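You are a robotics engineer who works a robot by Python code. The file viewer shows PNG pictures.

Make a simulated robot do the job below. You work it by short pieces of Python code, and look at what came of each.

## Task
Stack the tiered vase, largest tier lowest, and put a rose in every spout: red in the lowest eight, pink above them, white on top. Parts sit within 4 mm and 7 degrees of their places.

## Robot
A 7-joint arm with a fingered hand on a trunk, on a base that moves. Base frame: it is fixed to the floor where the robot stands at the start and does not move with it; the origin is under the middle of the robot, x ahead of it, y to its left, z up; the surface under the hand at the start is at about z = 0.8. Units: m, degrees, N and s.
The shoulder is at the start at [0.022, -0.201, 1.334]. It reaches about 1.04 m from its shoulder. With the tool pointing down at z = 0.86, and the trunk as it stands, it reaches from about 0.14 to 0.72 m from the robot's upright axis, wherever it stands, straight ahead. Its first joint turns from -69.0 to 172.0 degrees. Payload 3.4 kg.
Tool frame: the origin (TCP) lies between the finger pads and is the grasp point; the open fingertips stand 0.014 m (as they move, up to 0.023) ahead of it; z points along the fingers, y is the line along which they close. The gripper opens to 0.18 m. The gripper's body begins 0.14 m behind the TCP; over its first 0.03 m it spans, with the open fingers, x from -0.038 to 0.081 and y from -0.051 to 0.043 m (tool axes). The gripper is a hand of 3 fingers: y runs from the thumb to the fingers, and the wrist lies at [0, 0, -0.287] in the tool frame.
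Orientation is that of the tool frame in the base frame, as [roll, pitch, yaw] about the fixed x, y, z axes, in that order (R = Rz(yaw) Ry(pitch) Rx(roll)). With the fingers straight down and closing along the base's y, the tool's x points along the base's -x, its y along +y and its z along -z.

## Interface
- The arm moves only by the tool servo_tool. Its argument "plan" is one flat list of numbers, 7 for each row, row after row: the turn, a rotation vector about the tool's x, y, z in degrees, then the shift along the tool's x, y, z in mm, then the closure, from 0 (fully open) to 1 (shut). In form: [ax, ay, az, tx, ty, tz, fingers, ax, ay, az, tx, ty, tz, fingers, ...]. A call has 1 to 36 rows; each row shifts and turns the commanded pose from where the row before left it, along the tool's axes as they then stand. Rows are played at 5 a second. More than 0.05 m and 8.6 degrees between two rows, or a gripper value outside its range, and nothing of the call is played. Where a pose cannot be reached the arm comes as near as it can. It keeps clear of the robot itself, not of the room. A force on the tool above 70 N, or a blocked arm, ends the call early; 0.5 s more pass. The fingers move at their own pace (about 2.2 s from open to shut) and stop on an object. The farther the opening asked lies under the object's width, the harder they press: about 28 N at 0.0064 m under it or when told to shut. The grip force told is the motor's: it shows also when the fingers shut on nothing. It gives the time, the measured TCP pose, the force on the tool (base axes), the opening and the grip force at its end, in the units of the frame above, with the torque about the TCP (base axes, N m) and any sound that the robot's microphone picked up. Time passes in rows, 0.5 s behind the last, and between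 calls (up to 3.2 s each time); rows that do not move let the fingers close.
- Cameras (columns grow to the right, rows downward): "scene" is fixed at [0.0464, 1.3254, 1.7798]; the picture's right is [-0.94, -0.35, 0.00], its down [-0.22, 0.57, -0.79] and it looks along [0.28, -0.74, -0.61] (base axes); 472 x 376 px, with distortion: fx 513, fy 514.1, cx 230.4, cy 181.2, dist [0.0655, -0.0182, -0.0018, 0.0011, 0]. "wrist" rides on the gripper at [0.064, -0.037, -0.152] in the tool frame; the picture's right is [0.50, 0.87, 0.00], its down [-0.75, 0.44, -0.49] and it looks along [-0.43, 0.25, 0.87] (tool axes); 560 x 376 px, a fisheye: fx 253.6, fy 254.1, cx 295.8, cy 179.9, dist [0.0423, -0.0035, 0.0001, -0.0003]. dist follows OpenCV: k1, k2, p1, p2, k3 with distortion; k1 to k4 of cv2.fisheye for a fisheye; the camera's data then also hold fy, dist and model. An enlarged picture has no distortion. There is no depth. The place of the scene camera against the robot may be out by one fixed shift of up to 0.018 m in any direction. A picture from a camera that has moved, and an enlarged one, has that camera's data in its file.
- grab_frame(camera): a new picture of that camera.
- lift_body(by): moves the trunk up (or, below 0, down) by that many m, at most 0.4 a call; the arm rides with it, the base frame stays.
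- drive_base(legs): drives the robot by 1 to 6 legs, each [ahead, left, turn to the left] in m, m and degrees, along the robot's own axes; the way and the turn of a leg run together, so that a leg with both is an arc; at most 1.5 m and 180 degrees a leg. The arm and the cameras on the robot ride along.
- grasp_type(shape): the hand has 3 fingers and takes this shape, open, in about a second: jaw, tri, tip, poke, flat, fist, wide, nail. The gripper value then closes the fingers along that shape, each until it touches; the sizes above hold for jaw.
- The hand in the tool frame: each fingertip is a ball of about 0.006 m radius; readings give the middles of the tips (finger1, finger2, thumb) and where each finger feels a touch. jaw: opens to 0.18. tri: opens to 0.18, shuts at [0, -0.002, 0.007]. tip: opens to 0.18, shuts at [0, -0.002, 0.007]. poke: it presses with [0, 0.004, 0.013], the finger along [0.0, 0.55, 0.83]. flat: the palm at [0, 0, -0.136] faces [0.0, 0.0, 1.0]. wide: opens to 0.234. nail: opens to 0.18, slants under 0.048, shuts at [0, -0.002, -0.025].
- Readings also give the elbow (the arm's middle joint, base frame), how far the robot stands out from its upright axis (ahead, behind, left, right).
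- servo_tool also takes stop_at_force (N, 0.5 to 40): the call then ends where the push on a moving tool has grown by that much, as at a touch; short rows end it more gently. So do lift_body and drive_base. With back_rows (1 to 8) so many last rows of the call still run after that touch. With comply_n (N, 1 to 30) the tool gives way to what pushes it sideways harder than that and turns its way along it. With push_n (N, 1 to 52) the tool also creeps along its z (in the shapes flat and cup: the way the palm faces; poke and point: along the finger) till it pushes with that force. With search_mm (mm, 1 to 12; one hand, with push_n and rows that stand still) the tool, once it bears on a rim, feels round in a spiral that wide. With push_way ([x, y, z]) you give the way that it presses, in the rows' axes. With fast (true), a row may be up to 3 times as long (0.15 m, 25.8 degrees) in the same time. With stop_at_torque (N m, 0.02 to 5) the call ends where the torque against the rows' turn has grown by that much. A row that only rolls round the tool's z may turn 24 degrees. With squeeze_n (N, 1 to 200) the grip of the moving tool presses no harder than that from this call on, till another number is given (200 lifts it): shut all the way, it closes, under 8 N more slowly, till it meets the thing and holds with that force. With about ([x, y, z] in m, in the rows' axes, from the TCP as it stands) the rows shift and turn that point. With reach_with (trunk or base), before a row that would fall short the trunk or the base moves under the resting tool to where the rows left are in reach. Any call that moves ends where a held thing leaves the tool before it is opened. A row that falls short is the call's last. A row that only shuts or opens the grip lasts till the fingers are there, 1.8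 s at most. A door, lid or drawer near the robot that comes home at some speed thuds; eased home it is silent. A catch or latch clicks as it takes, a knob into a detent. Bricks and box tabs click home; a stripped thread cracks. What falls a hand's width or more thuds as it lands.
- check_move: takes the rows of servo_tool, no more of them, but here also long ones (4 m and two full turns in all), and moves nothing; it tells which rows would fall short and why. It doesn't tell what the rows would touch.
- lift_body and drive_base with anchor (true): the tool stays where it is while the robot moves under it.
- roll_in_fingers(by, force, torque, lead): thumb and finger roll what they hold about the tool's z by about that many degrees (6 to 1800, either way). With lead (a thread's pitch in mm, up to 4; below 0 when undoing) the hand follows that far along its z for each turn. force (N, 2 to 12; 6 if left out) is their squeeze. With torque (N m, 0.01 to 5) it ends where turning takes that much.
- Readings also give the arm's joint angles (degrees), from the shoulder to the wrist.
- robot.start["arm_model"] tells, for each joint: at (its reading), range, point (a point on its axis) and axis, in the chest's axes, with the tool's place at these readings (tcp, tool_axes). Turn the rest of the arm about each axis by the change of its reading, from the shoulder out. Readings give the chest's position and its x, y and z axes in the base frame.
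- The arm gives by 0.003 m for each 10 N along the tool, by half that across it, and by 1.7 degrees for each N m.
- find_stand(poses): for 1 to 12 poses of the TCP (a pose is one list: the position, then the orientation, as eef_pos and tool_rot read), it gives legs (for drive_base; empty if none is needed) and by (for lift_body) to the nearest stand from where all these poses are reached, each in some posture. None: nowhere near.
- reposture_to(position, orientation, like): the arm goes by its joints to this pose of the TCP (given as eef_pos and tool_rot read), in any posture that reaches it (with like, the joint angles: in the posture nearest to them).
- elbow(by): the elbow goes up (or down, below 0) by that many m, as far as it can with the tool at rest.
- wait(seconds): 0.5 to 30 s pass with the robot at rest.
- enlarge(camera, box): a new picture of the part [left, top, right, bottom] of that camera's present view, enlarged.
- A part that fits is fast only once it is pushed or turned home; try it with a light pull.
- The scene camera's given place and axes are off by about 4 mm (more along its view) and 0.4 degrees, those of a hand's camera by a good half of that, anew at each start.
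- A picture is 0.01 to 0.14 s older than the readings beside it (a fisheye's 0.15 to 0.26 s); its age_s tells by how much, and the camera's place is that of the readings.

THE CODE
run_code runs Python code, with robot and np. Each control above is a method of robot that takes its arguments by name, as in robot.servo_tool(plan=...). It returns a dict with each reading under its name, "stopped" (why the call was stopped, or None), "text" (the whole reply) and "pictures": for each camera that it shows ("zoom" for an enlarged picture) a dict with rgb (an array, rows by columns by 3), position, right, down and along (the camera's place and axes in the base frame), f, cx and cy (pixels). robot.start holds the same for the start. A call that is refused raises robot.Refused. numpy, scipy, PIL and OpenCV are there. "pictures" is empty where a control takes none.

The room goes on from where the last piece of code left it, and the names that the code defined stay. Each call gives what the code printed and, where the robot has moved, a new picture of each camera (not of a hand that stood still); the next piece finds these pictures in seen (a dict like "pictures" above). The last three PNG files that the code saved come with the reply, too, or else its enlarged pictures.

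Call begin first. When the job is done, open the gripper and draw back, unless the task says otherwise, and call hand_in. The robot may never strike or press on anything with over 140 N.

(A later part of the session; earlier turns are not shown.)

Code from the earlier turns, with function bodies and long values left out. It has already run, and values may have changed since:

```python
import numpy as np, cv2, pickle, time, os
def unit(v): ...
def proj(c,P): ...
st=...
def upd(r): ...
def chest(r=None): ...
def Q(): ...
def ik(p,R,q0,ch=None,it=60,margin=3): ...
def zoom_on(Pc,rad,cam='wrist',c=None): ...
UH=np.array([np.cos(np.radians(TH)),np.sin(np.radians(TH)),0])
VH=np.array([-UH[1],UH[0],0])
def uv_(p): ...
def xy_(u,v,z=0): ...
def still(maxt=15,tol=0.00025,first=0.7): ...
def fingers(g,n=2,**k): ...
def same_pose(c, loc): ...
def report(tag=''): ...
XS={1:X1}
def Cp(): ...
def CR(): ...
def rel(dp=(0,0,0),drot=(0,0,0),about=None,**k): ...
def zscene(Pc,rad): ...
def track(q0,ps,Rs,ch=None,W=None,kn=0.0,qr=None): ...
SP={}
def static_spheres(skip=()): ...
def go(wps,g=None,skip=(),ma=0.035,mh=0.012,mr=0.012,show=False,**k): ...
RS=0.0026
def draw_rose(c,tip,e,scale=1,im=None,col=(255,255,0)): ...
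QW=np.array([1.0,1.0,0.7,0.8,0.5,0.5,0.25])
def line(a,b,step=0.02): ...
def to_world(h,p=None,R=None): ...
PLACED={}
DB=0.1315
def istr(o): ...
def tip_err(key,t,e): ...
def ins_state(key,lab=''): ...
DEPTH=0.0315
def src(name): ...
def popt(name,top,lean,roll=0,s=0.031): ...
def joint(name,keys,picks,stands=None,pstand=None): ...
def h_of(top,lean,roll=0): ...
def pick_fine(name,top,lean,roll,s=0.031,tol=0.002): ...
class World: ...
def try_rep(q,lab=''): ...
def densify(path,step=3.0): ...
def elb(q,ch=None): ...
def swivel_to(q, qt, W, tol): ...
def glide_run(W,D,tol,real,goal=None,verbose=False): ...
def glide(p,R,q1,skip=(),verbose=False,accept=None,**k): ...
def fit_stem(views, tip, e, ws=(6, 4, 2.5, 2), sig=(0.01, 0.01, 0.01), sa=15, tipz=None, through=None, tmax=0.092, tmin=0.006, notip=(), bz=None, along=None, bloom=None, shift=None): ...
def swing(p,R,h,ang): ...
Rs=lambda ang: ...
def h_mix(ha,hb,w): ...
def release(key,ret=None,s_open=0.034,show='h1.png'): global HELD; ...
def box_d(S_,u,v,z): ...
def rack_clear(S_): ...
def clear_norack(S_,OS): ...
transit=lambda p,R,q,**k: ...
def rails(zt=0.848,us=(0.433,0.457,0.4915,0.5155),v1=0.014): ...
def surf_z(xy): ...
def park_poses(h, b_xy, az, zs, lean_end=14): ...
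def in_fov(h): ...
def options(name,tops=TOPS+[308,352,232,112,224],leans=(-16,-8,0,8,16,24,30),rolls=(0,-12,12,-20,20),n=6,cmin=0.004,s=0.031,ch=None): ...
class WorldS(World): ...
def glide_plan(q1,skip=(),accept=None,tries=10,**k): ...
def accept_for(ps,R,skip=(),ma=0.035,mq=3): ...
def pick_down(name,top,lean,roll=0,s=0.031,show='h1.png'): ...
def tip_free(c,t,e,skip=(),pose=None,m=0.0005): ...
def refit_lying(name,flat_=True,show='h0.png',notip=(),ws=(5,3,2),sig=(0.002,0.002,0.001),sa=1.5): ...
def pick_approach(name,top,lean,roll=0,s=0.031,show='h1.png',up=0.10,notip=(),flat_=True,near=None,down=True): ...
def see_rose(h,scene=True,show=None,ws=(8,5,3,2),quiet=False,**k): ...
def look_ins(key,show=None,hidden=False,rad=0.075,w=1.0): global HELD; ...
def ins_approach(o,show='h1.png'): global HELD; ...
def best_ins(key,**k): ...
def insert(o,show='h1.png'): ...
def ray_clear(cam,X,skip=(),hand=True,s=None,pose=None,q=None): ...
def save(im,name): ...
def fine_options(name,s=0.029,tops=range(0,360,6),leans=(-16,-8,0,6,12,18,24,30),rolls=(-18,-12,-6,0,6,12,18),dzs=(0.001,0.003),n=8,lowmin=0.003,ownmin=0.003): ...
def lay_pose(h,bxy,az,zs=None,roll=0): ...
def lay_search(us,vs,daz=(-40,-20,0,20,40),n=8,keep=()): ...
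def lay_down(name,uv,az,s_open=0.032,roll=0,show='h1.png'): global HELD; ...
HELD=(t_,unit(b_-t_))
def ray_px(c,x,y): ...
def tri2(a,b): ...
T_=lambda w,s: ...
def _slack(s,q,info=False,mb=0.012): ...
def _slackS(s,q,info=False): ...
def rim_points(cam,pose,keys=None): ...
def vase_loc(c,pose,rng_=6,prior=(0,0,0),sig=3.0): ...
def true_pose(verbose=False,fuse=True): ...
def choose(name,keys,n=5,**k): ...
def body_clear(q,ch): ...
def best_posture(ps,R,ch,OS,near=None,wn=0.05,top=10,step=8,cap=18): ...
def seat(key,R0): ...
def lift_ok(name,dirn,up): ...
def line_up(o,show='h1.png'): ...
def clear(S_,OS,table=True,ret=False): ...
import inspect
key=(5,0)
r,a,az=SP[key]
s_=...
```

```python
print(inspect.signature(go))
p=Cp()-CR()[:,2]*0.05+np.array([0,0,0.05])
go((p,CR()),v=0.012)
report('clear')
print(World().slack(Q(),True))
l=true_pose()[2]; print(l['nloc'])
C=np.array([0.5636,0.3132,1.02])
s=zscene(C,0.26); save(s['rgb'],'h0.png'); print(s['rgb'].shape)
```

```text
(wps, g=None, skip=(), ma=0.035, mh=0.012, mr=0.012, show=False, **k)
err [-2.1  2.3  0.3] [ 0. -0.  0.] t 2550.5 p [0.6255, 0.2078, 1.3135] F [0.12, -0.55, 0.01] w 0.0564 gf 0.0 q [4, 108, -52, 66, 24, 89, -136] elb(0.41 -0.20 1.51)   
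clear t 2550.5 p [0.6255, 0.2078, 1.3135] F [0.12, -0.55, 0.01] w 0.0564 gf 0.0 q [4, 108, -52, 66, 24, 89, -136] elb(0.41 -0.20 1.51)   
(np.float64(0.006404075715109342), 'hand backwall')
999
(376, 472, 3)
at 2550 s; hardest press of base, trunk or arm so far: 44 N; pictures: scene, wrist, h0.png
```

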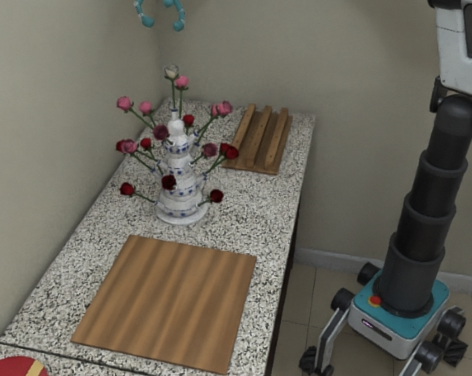

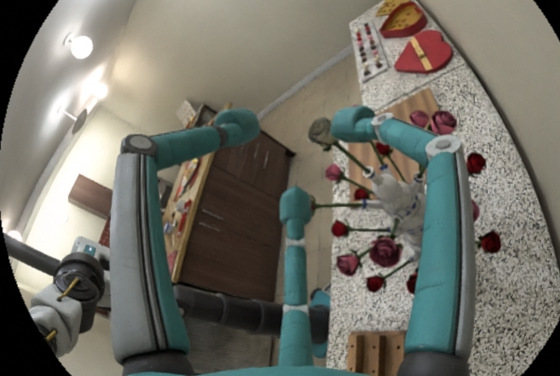

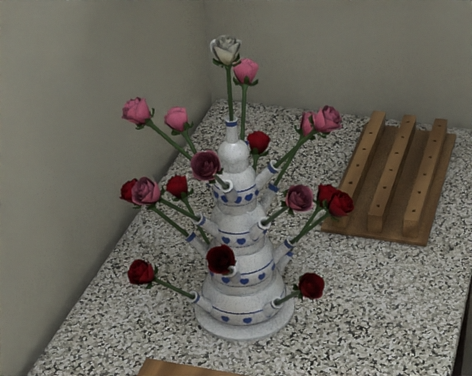

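```python
def tile(key,v,sz=380):
    t,e=PLACED[key]; im=draw_rose(v,t,e,1.0); h,w=im.shape[:2]; m=min(h,w); im=im[(h-m)//2:(h+m)//2,(w-m)//2:(w+m)//2]
    im=cv2.resize(np.ascontiguousarray(im),(sz,sz)); cv2.putText(im,str(key),(4,18),0,0.6,(255,255,0),2); return im
keys=sorted(PLACED)
SV={}
for k in keys:
    t,e=PLACED[k]; SV[k]=zscene(t+e*0.085,0.065)
T=[tile(k,SV[k]) for k in keys]
save(np.vstack([np.hstack(T[0:4]),np.hstack(T[4:8])]),'h0.png')
save(np.vstack([np.hstack(T[8:12]),np.hstack(T[12:16])]),'h1.png')
print(DB,RS)
```

```text
0.1315 0.0026
at 2550 s; hardest press of base, trunk or arm so far: 44 N; pictures: h0.png, h1.png
```

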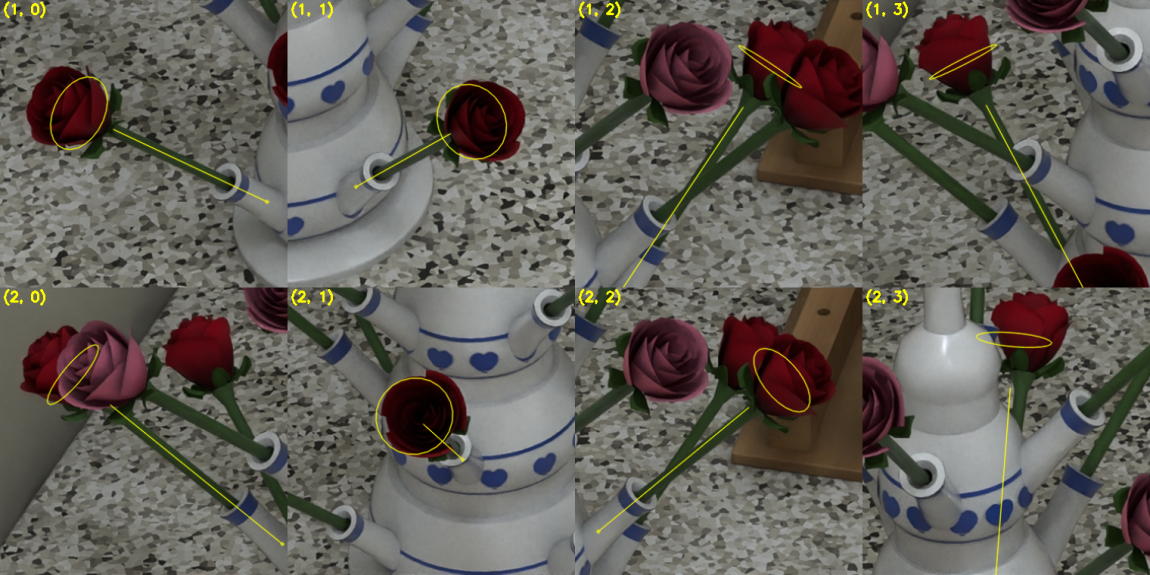

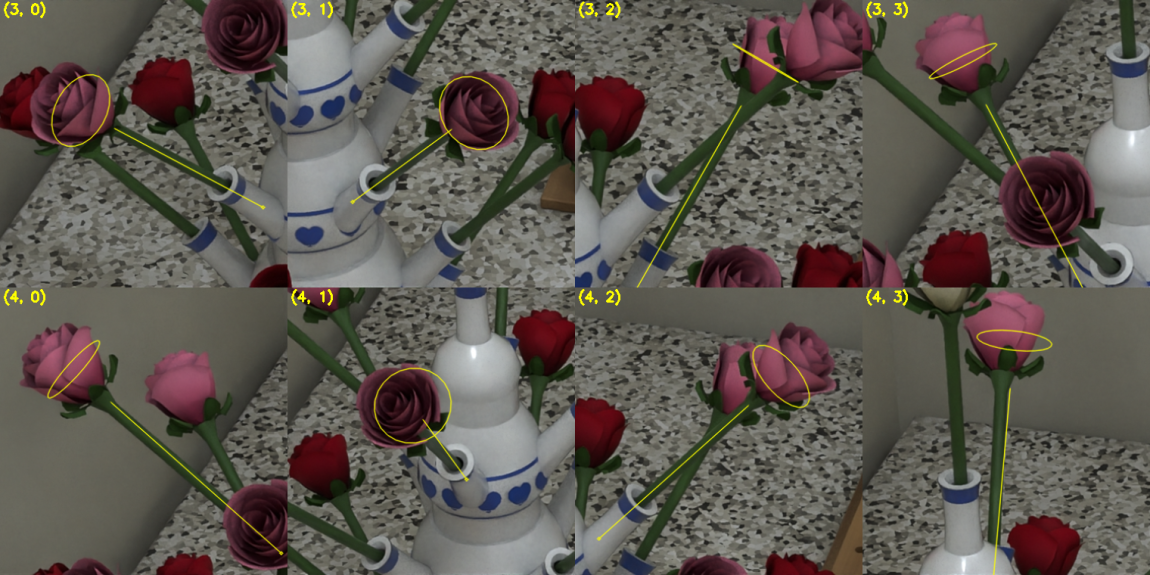

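```python
WV={k:[] for k in keys}
def grab_all():
    l=true_pose()[2]; print('loc',l['nloc'])
    for k in keys:
        t,e=PLACED[k]
        try:
            c=same_pose(zoom_on(t+e*0.085,0.07),l); c['pose']=(l['tcp'],l['R']); WV[k].append(c)
        except Exception as ex: print(k,'no view',str(ex)[:60])
grab_all()
print(UH,VH)
UH3=np.array([UH[0],UH[1],0.]); VH3=np.array([VH[0],VH[1],0.])
for du in (0.1,0.2,0.3):
    p=Cp()-UH3*du+np.array([0,0,0.03]); ps=line(Cp(),p,0.02); qs,bad=track(Q(),ps,[CR()]*len(ps))
    print(du,bad,qs[-1].round(0),min((World().slack(q,True) for q in qs[1:]),key=lambda c:c[0]),World().slack(qs[-1],True),elb(qs[-1]))
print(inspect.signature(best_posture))
```

```text
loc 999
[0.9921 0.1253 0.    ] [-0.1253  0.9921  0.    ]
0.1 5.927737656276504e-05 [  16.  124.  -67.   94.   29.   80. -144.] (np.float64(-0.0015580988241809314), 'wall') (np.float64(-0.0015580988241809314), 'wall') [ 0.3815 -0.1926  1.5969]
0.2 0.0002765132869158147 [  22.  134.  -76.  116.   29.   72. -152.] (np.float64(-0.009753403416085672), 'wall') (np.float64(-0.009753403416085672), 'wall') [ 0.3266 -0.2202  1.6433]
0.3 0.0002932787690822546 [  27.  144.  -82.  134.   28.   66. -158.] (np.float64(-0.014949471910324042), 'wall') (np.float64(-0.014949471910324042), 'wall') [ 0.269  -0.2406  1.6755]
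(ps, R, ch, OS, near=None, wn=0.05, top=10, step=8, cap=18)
at 2550 s; hardest press of base, trunk or arm so far: 44 N; pictures: 3668_zoom.png, 3670_zoom.png, 3672_zoom.png
```

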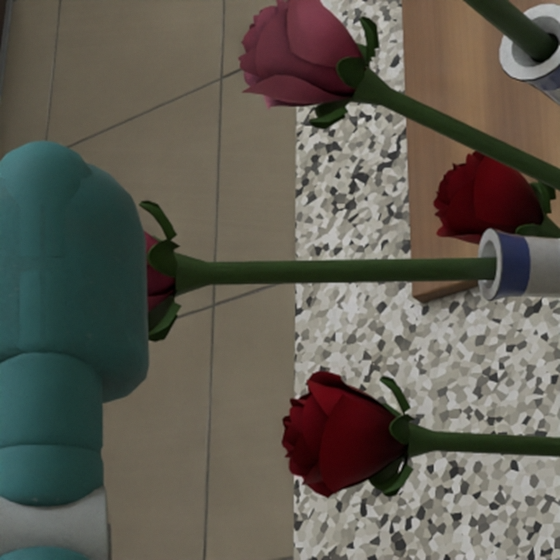

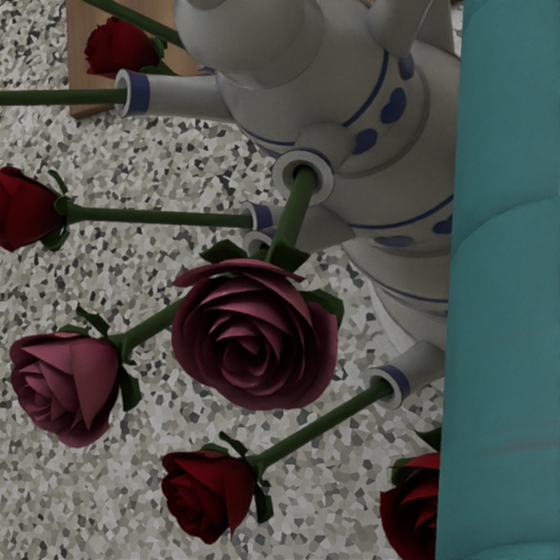

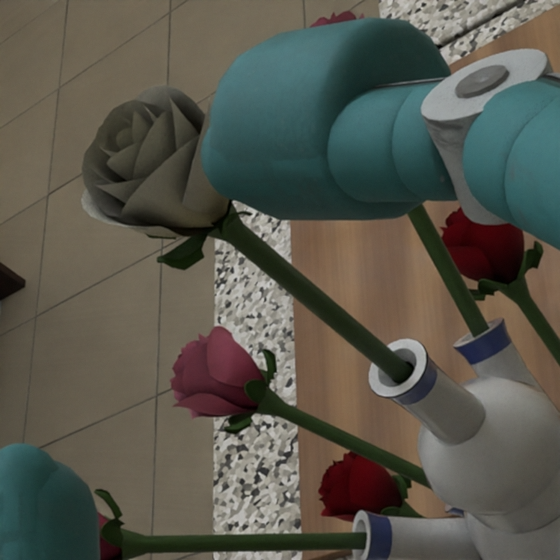

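```python
OS=static_spheres(); ch=chest(); W=World(sopen=0.1)
cands=[]
Cv=np.array([0.5636,0.3132,1.02]); uvc=uv_(Cv[:2]); print(uvc)
cam_t=np.array([0.064,-0.037,-0.152])
for (u,v,z) in [(0.33,0.30,1.38),(0.36,0.15,1.40),(0.30,0.20,1.33),(0.40,0.25,1.42)]:
    xy=xy_(np.array([u,v])) if len(inspect.signature(xy_).parameters)==1 else xy_(u,v)
    p=np.array([xy[0],xy[1],z])
    for zt in (unit(Cv-p), unit(unit(Cv-p)+np.array([0,0,0.5])), unit(unit(Cv-p)+VH3*0.5),np.array([0,0,-1.])):
        for roll in range(0,360,45):
            x0=unit(np.cross(zt,VH3)); y0=np.cross(zt,x0); c_,s_=np.cos(np.radians(roll)),np.sin(np.radians(roll))
            x=c_*x0+s_*y0; R=np.column_stack([x,np.cross(zt,x),zt])
            q,ok=ik(p,R,Q(),margin=12)
            if not ok: continue
            sl=W.slack(q,True)
            if sl[0]>0.015: cands.append((np.linalg.norm((q-Q())*QW),sl,(u,v,z),roll,q,p,R))
cands.sort(key=lambda c:c[0])
for c in cands[:12]: print(round(c[0]),round(c[1][0]*1000),c[1][1],c[2],c[3],c[4].round(0),c[6][:,2].round(2),elb(c[4]).round(2))
```

```text
[0.5984 0.2401]
71 52 wall (0.4, 0.25, 1.42) 225 [  -9.  135.   18.   94.  -46.   90. -150.] [ 0.  0. -1.] [ 0.36 -0.06  1.68]
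71 52 wall (0.4, 0.25, 1.42) 270 [  -9.  135.   18.   94.  -46.   90. -105.] [ 0.  0. -1.] [ 0.36 -0.06  1.68]
73 52 wall (0.4, 0.25, 1.42) 315 [ -9. 135.  18.  94. -46.  90. -60.] [ 0.  0. -1.] [ 0.36 -0.06  1.68]
75 34 wall (0.3, 0.2, 1.33) 225 [   2.  135.    8.  121.  -46.   75. -137.] [ 0.  0. -1.] [ 0.34 -0.11  1.69]
76 34 wall (0.3, 0.2, 1.33) 270 [  2. 135.   8. 121. -46.  75. -92.] [ 0.  0. -1.] [ 0.34 -0.11  1.69]
77 52 wall (0.4, 0.25, 1.42) 0 [ -9. 135.  18.  94. -46.  90. -15.] [ 0.  0. -1.] [ 0.36 -0.06  1.68]
79 34 wall (0.3, 0.2, 1.33) 315 [  2. 135.   8. 121. -46.  75. -47.] [ 0.  0. -1.] [ 0.34 -0.11  1.69]
82 52 wall (0.4, 0.25, 1.42) 45 [ -9. 135.  18.  94. -46.  90.  30.] [ 0.  0. -1.] [ 0.36 -0.06  1.68]
83 34 wall (0.3, 0.2, 1.33) 0 [  2. 135.   8. 121. -46.  75.  -2.] [ 0.  0. -1.] [ 0.34 -0.11  1.69]
83 72 wall (0.33, 0.3, 1.38) 225 [ -21.  135.   33.  100.  -49.   87. -135.] [ 0.  0. -1.] [ 0.38 -0.01  1.67]
84 72 wall (0.33, 0.3, 1.38) 270 [-21. 135.  33. 100. -49.  87. -90.] [ 0.  0. -1.] [ 0.38 -0.01  1.67]
86 72 wall (0.33, 0.3, 1.38) 315 [-21. 135.  33. 100. -49.  87. -45.] [ 0.  0. -1.] [ 0.38 -0.01  1.67]
at 2550 s; hardest press of base, trunk or arm so far: 44 N; pictures: none, as the robot has not moved
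```

```python
best=None
for c in cands:
    if c[2]!=(0.4,0.25,1.42) or c[0]>90: continue
    p,R=c[5],c[6]; cam=p+R@cam_t; along=R@np.array([-0.43,0.25,0.87])
    n=sum(1 for k in keys for x in (0.05,0.1) if ray_clear(cam,PLACED[k][0]+PLACED[k][1]*x,pose=(p,R))>0.001)
    ang=np.degrees(np.arccos(unit(Cv-cam)@unit(along)))
    print(c[3],round(c[0]),n,round(ang),c[4].round(0))
```

```text
225 71 22 5 [  -9.  135.   18.   94.  -46.   90. -150.]
270 71 18 20 [  -9.  135.   18.   94.  -46.   90. -105.]
315 73 25 32 [ -9. 135.  18.  94. -46.  90. -60.]
0 77 28 41 [ -9. 135.  18.  94. -46.  90. -15.]
45 82 27 42 [ -9. 135.  18.  94. -46.  90.  30.]
90 88 27 37 [ -9. 135.  18.  94. -46.  90.  75.]
225 89 28 23 [ -12.  135.   34.  108.  -70.   94. -129.]
at 2550 s; hardest press of base, trunk or arm so far: 44 N; pictures: none, as the robot has not moved
```

```python
c=[c for c in cands if c[2]==(0.4,0.25,1.42) and c[3]==315 and c[6][2,2]<-0.99][0]
glide(c[5],c[6],c[4])
print(World(sopen=0.1).slack(Q(),True))
grab_all()
l=true_pose()[2]
save(same_pose(zoom_on(Cv,0.26),l)['rgb'],'h0.png')
```

```text
plan 0: 1 legs 20 steps worst 10 []
glide(16s) t 2564.1 p [0.3653, 0.2984, 1.4191] F [0.07, 0.6, -0.07] w 0.0564 gf 0.2 q [-7, 136, 16, 96, -45, 90, -60] elb(0.34 -0.11 1.69)   
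(np.float64(0.050629985305476716), 'wall')
loc 999
at 2564 s; hardest press of base, trunk or arm so far: 44 N; pictures: scene, wrist, h0.png
```

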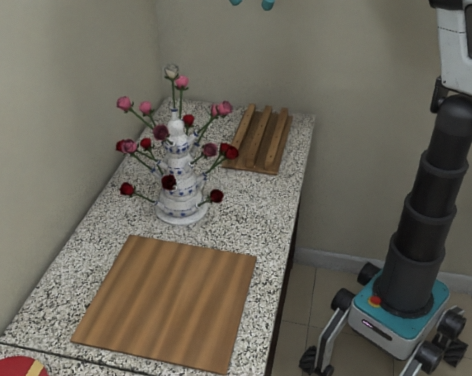

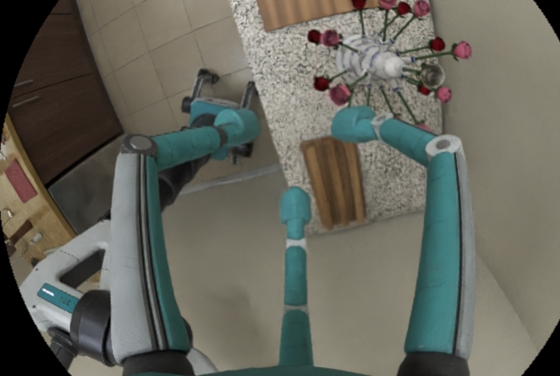

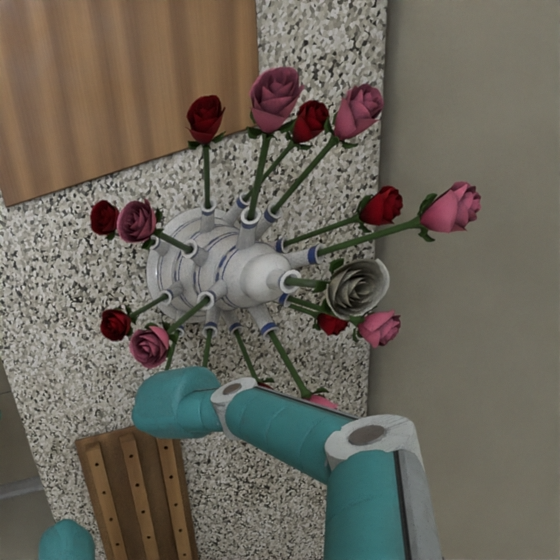

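```python
fingers(0.0); still()
grab_all()
for k in keys:
    t,e=PLACED[k]; SV[k]=zscene(t+e*0.085,0.065)
FIN={}
for k in keys:
    t,e=PLACED[k]; r,a,az=SP[k]
    vs=[SV[k]]
    for c in WV[k]:
        cam=np.array(c['position']); d=unit(t+e*0.07-cam)
        if abs(d@e)<0.93: vs.append(c)
    t2,e2,info=fit_stem(vs,t,e,ws=(5,4,3,2),through=(r,0.0012),sig=(0.0012,)*3,sa=4,tmin=DEPTH+0.006,tmax=0.1,notip=tuple(range(len(vs))))
    FIN[k]=(t2,e2); ax,lat,ang=tip_err(k,t2,e2)
    print(k,'angle %.1f lat %.1f'%(ang,np.linalg.norm(lat)*1000),info['res'],info['n'],info['sd'][3:])
def tile2(key,v,sz=290):
    t,e=FIN[key]; im=draw_rose(v,t,e,1.0); h,w=im.shape[:2]; m=min(h,w); im=im[(h-m)//2:(h+m)//2,(w-m)//2:(w+m)//2]
    im=cv2.resize(np.ascontiguousarray(im),(sz,sz)); cv2.putText(im,str(key),(4,18),0,0.6,(255,255,0),2); return im
T=[tile2(k,WV[k][-1]) for k in keys]
save(np.vstack([np.hstack(T[0:4]),np.hstack(T[4:8])]),'h0.png')
save(np.vstack([np.hstack(T[8:12]),np.hstack(T[12:16])]),'h1.png')
l=true_pose()[2]
save(same_pose(zoom_on(Cv,0.26),l)['rgb'],'h2.png')
```

```text
loc 999
(1, 0) angle 4.7 lat 1.0 0.05 [21, 0, 12, 13] [0.4 0.3]
(1, 1) angle 4.7 lat 1.8 0.1 [20, 0, 0, 0] [2.4 0.9]
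(1, 2) angle 5.3 lat 1.9 0.1 [11, 21, 10, 11] [0.2 0.4]
(1, 3) angle 5.3 lat 1.6 0.05 [12, 4, 9, 8] [0.3 0.7]
(2, 0) angle 5.0 lat 1.6 0.04 [19, 0, 21, 21] [0.2 0.4]
(2, 1) angle 4.7 lat 1.8 0.05 [0, 18, 21, 21] [0.3 0.5]
(2, 2) angle 4.9 lat 1.6 0.05 [14, 21, 20, 20] [0.2 0.3]
(2, 3) angle 3.9 lat 1.3 0.05 [3, 0, 21, 21] [0.8 1.8]
(3, 0) angle 4.3 lat 1.7 0.05 [17, 1, 21, 21] [0.2 0.3]
(3, 1) angle 4.9 lat 1.3 0.13 [18, 16, 19, 19] [0.3 0.3]
(3, 2) angle 4.1 lat 0.4 0.1 [16, 6, 15, 21] [0.4 0.6]
(3, 3) angle 4.7 lat 2.1 0.05 [8, 0, 11, 6] [0.4 0.8]
(4, 0) angle 5.0 lat 1.6 0.05 [21, 2, 21, 21] [0.2 0.3]
(4, 1) angle 5.1 lat 2.1 0.05 [10, 13, 16, 17] [0.3 0.4]
(4, 2) angle 4.8 lat 1.2 0.05 [11, 21, 20, 20] [0.2 0.3]
(4, 3) angle 4.7 lat 1.9 0.15 [21, 16, 21, 21] [0.3 0.4]
(5, 0) angle 1.4 lat 0.5 0.1 [21, 21, 16, 18] [0.3 0.3]
at 2568 s; hardest press of base, trunk or arm so far: 44 N; pictures: scene, wrist, h0.png, h1.png, h2.png
```

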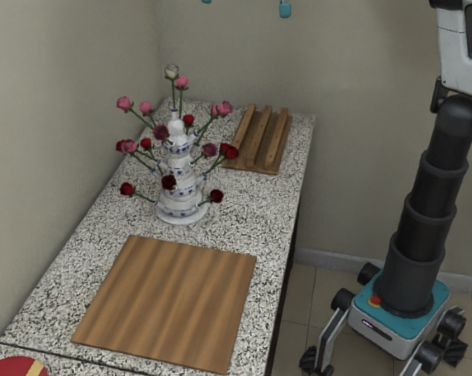

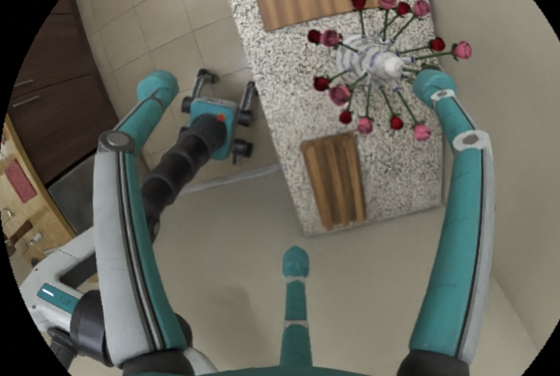

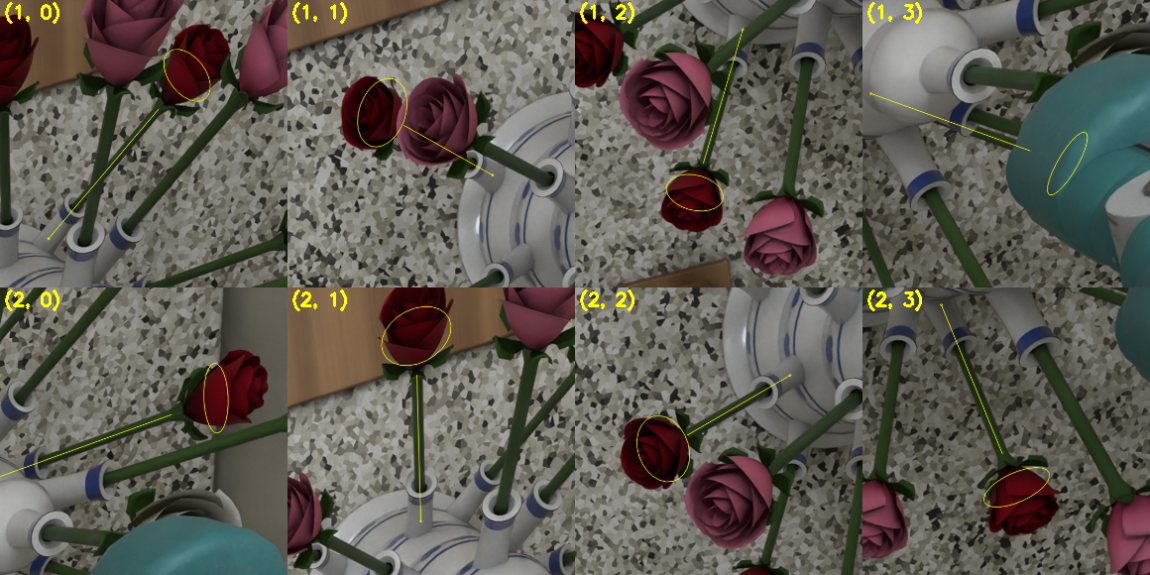

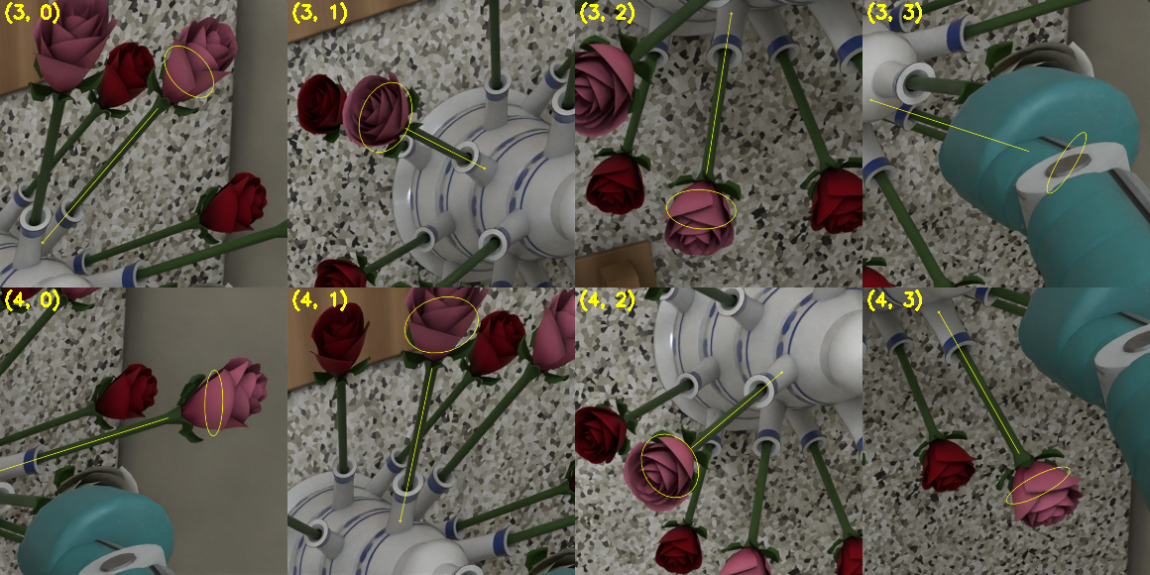

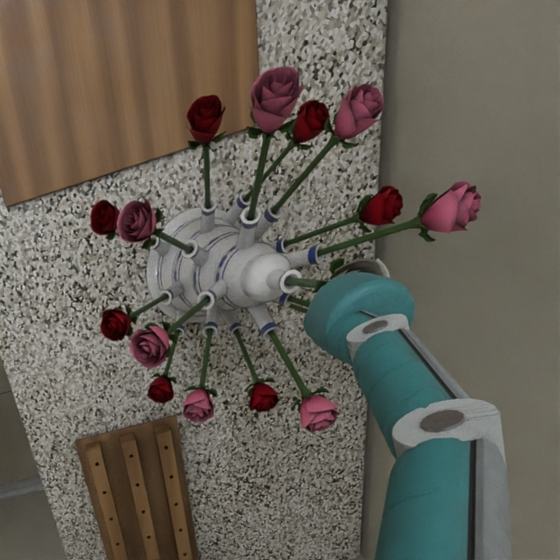

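```python
robot.wait(seconds=3)
a0=robot.start['pictures']['scene']['rgb']; a1=robot.grab_frame(camera='scene')['pictures']['scene']['rgb']
save(np.hstack([cv2.resize(a0,None,fx=1.5,fy=1.5),cv2.resize(a1,None,fx=1.5,fy=1.5)]),'h0.png')
z1=zscene(np.array([0.5636,0.3132,0.89]),0.10); z2=zscene(np.array([0.5636,0.3132,1.05]),0.10)
def rims(v,sc=1.6):
    im=cv2.resize(v['rgb'],None,fx=sc,fy=sc).copy()
    for k in keys:
        uv=proj(v,SP[k][0])[0]; cv2.drawMarker(im,(int((uv[0]+.5)*sc),int((uv[1]+.5)*sc)),(255,255,0),cv2.MARKER_CROSS,8,1)
    return im
save(np.hstack([rims(z1),rims(z2)]),'h1.png')
print(XS)
```

```text
{1: array([ 0.5635,  0.3131,  0.8021,  0.001 , -0.    , 59.728 ]), 2: array([  0.5637,   0.3134,   0.8657,   0.0126,  -0.0932, 104.9141]), 3: array([  0.5642,   0.3132,   0.9298,   0.1218,  -0.1556, -30.2922]), 4: array([ 0.5637,  0.3132,  0.9934,  0.0127, -0.1096, 13.7629]), 5: array([ 0.5634,  0.3142,  1.0577, -0.0002, -0.0034, 13.7629])}
at 2571 s; hardest press of base, trunk or arm so far: 44 N; pictures: scene, wrist, h0.png, h1.png
```

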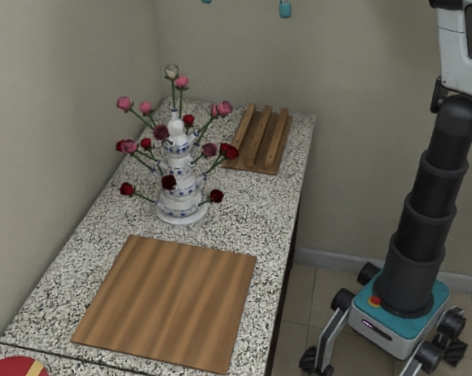

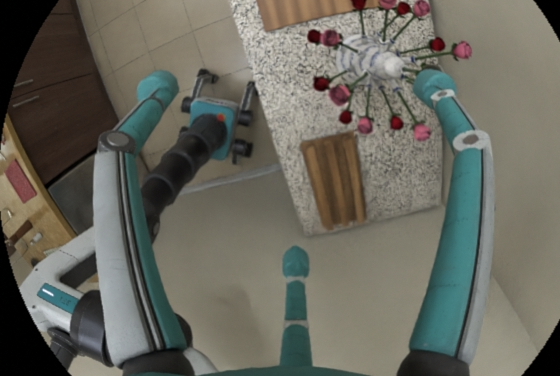

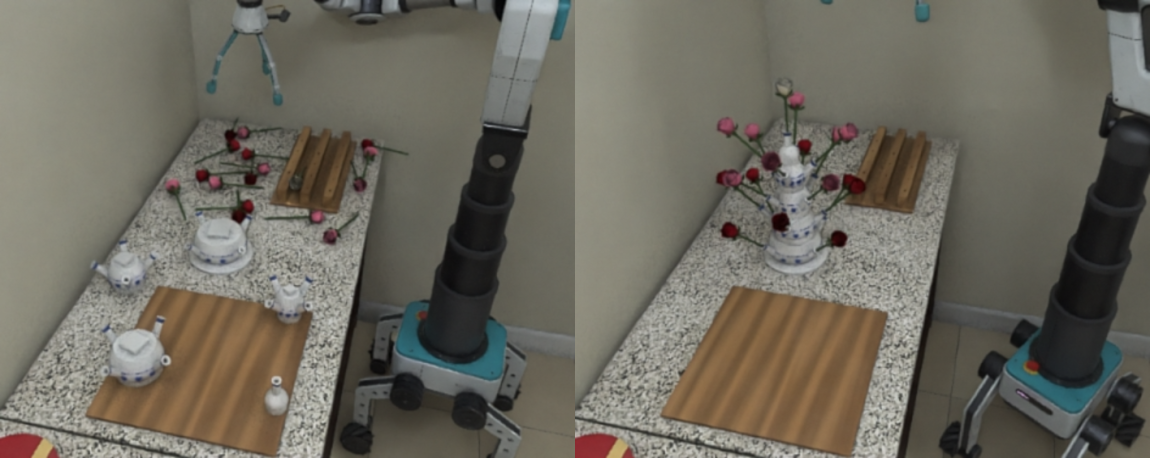

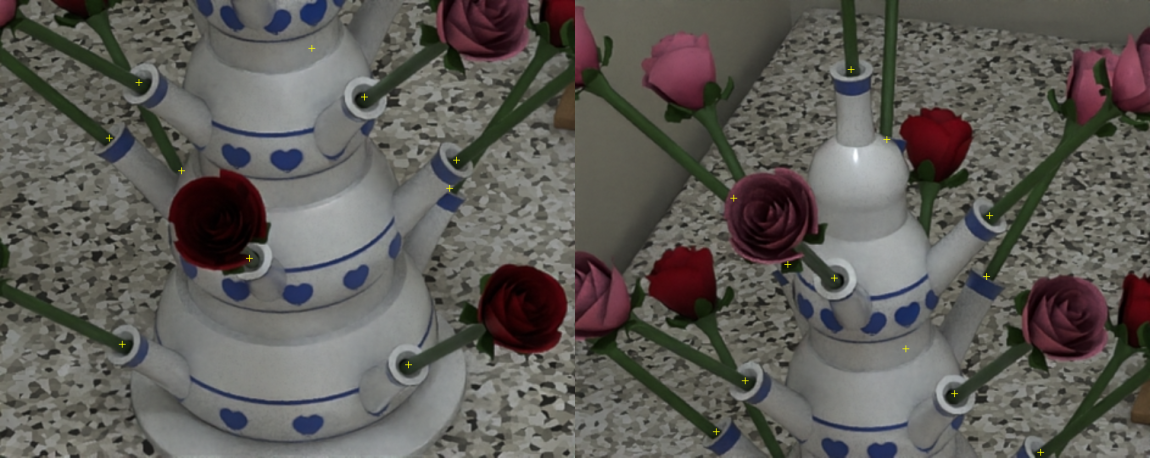

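Request:
hand_in()

```text
Handed in.
```

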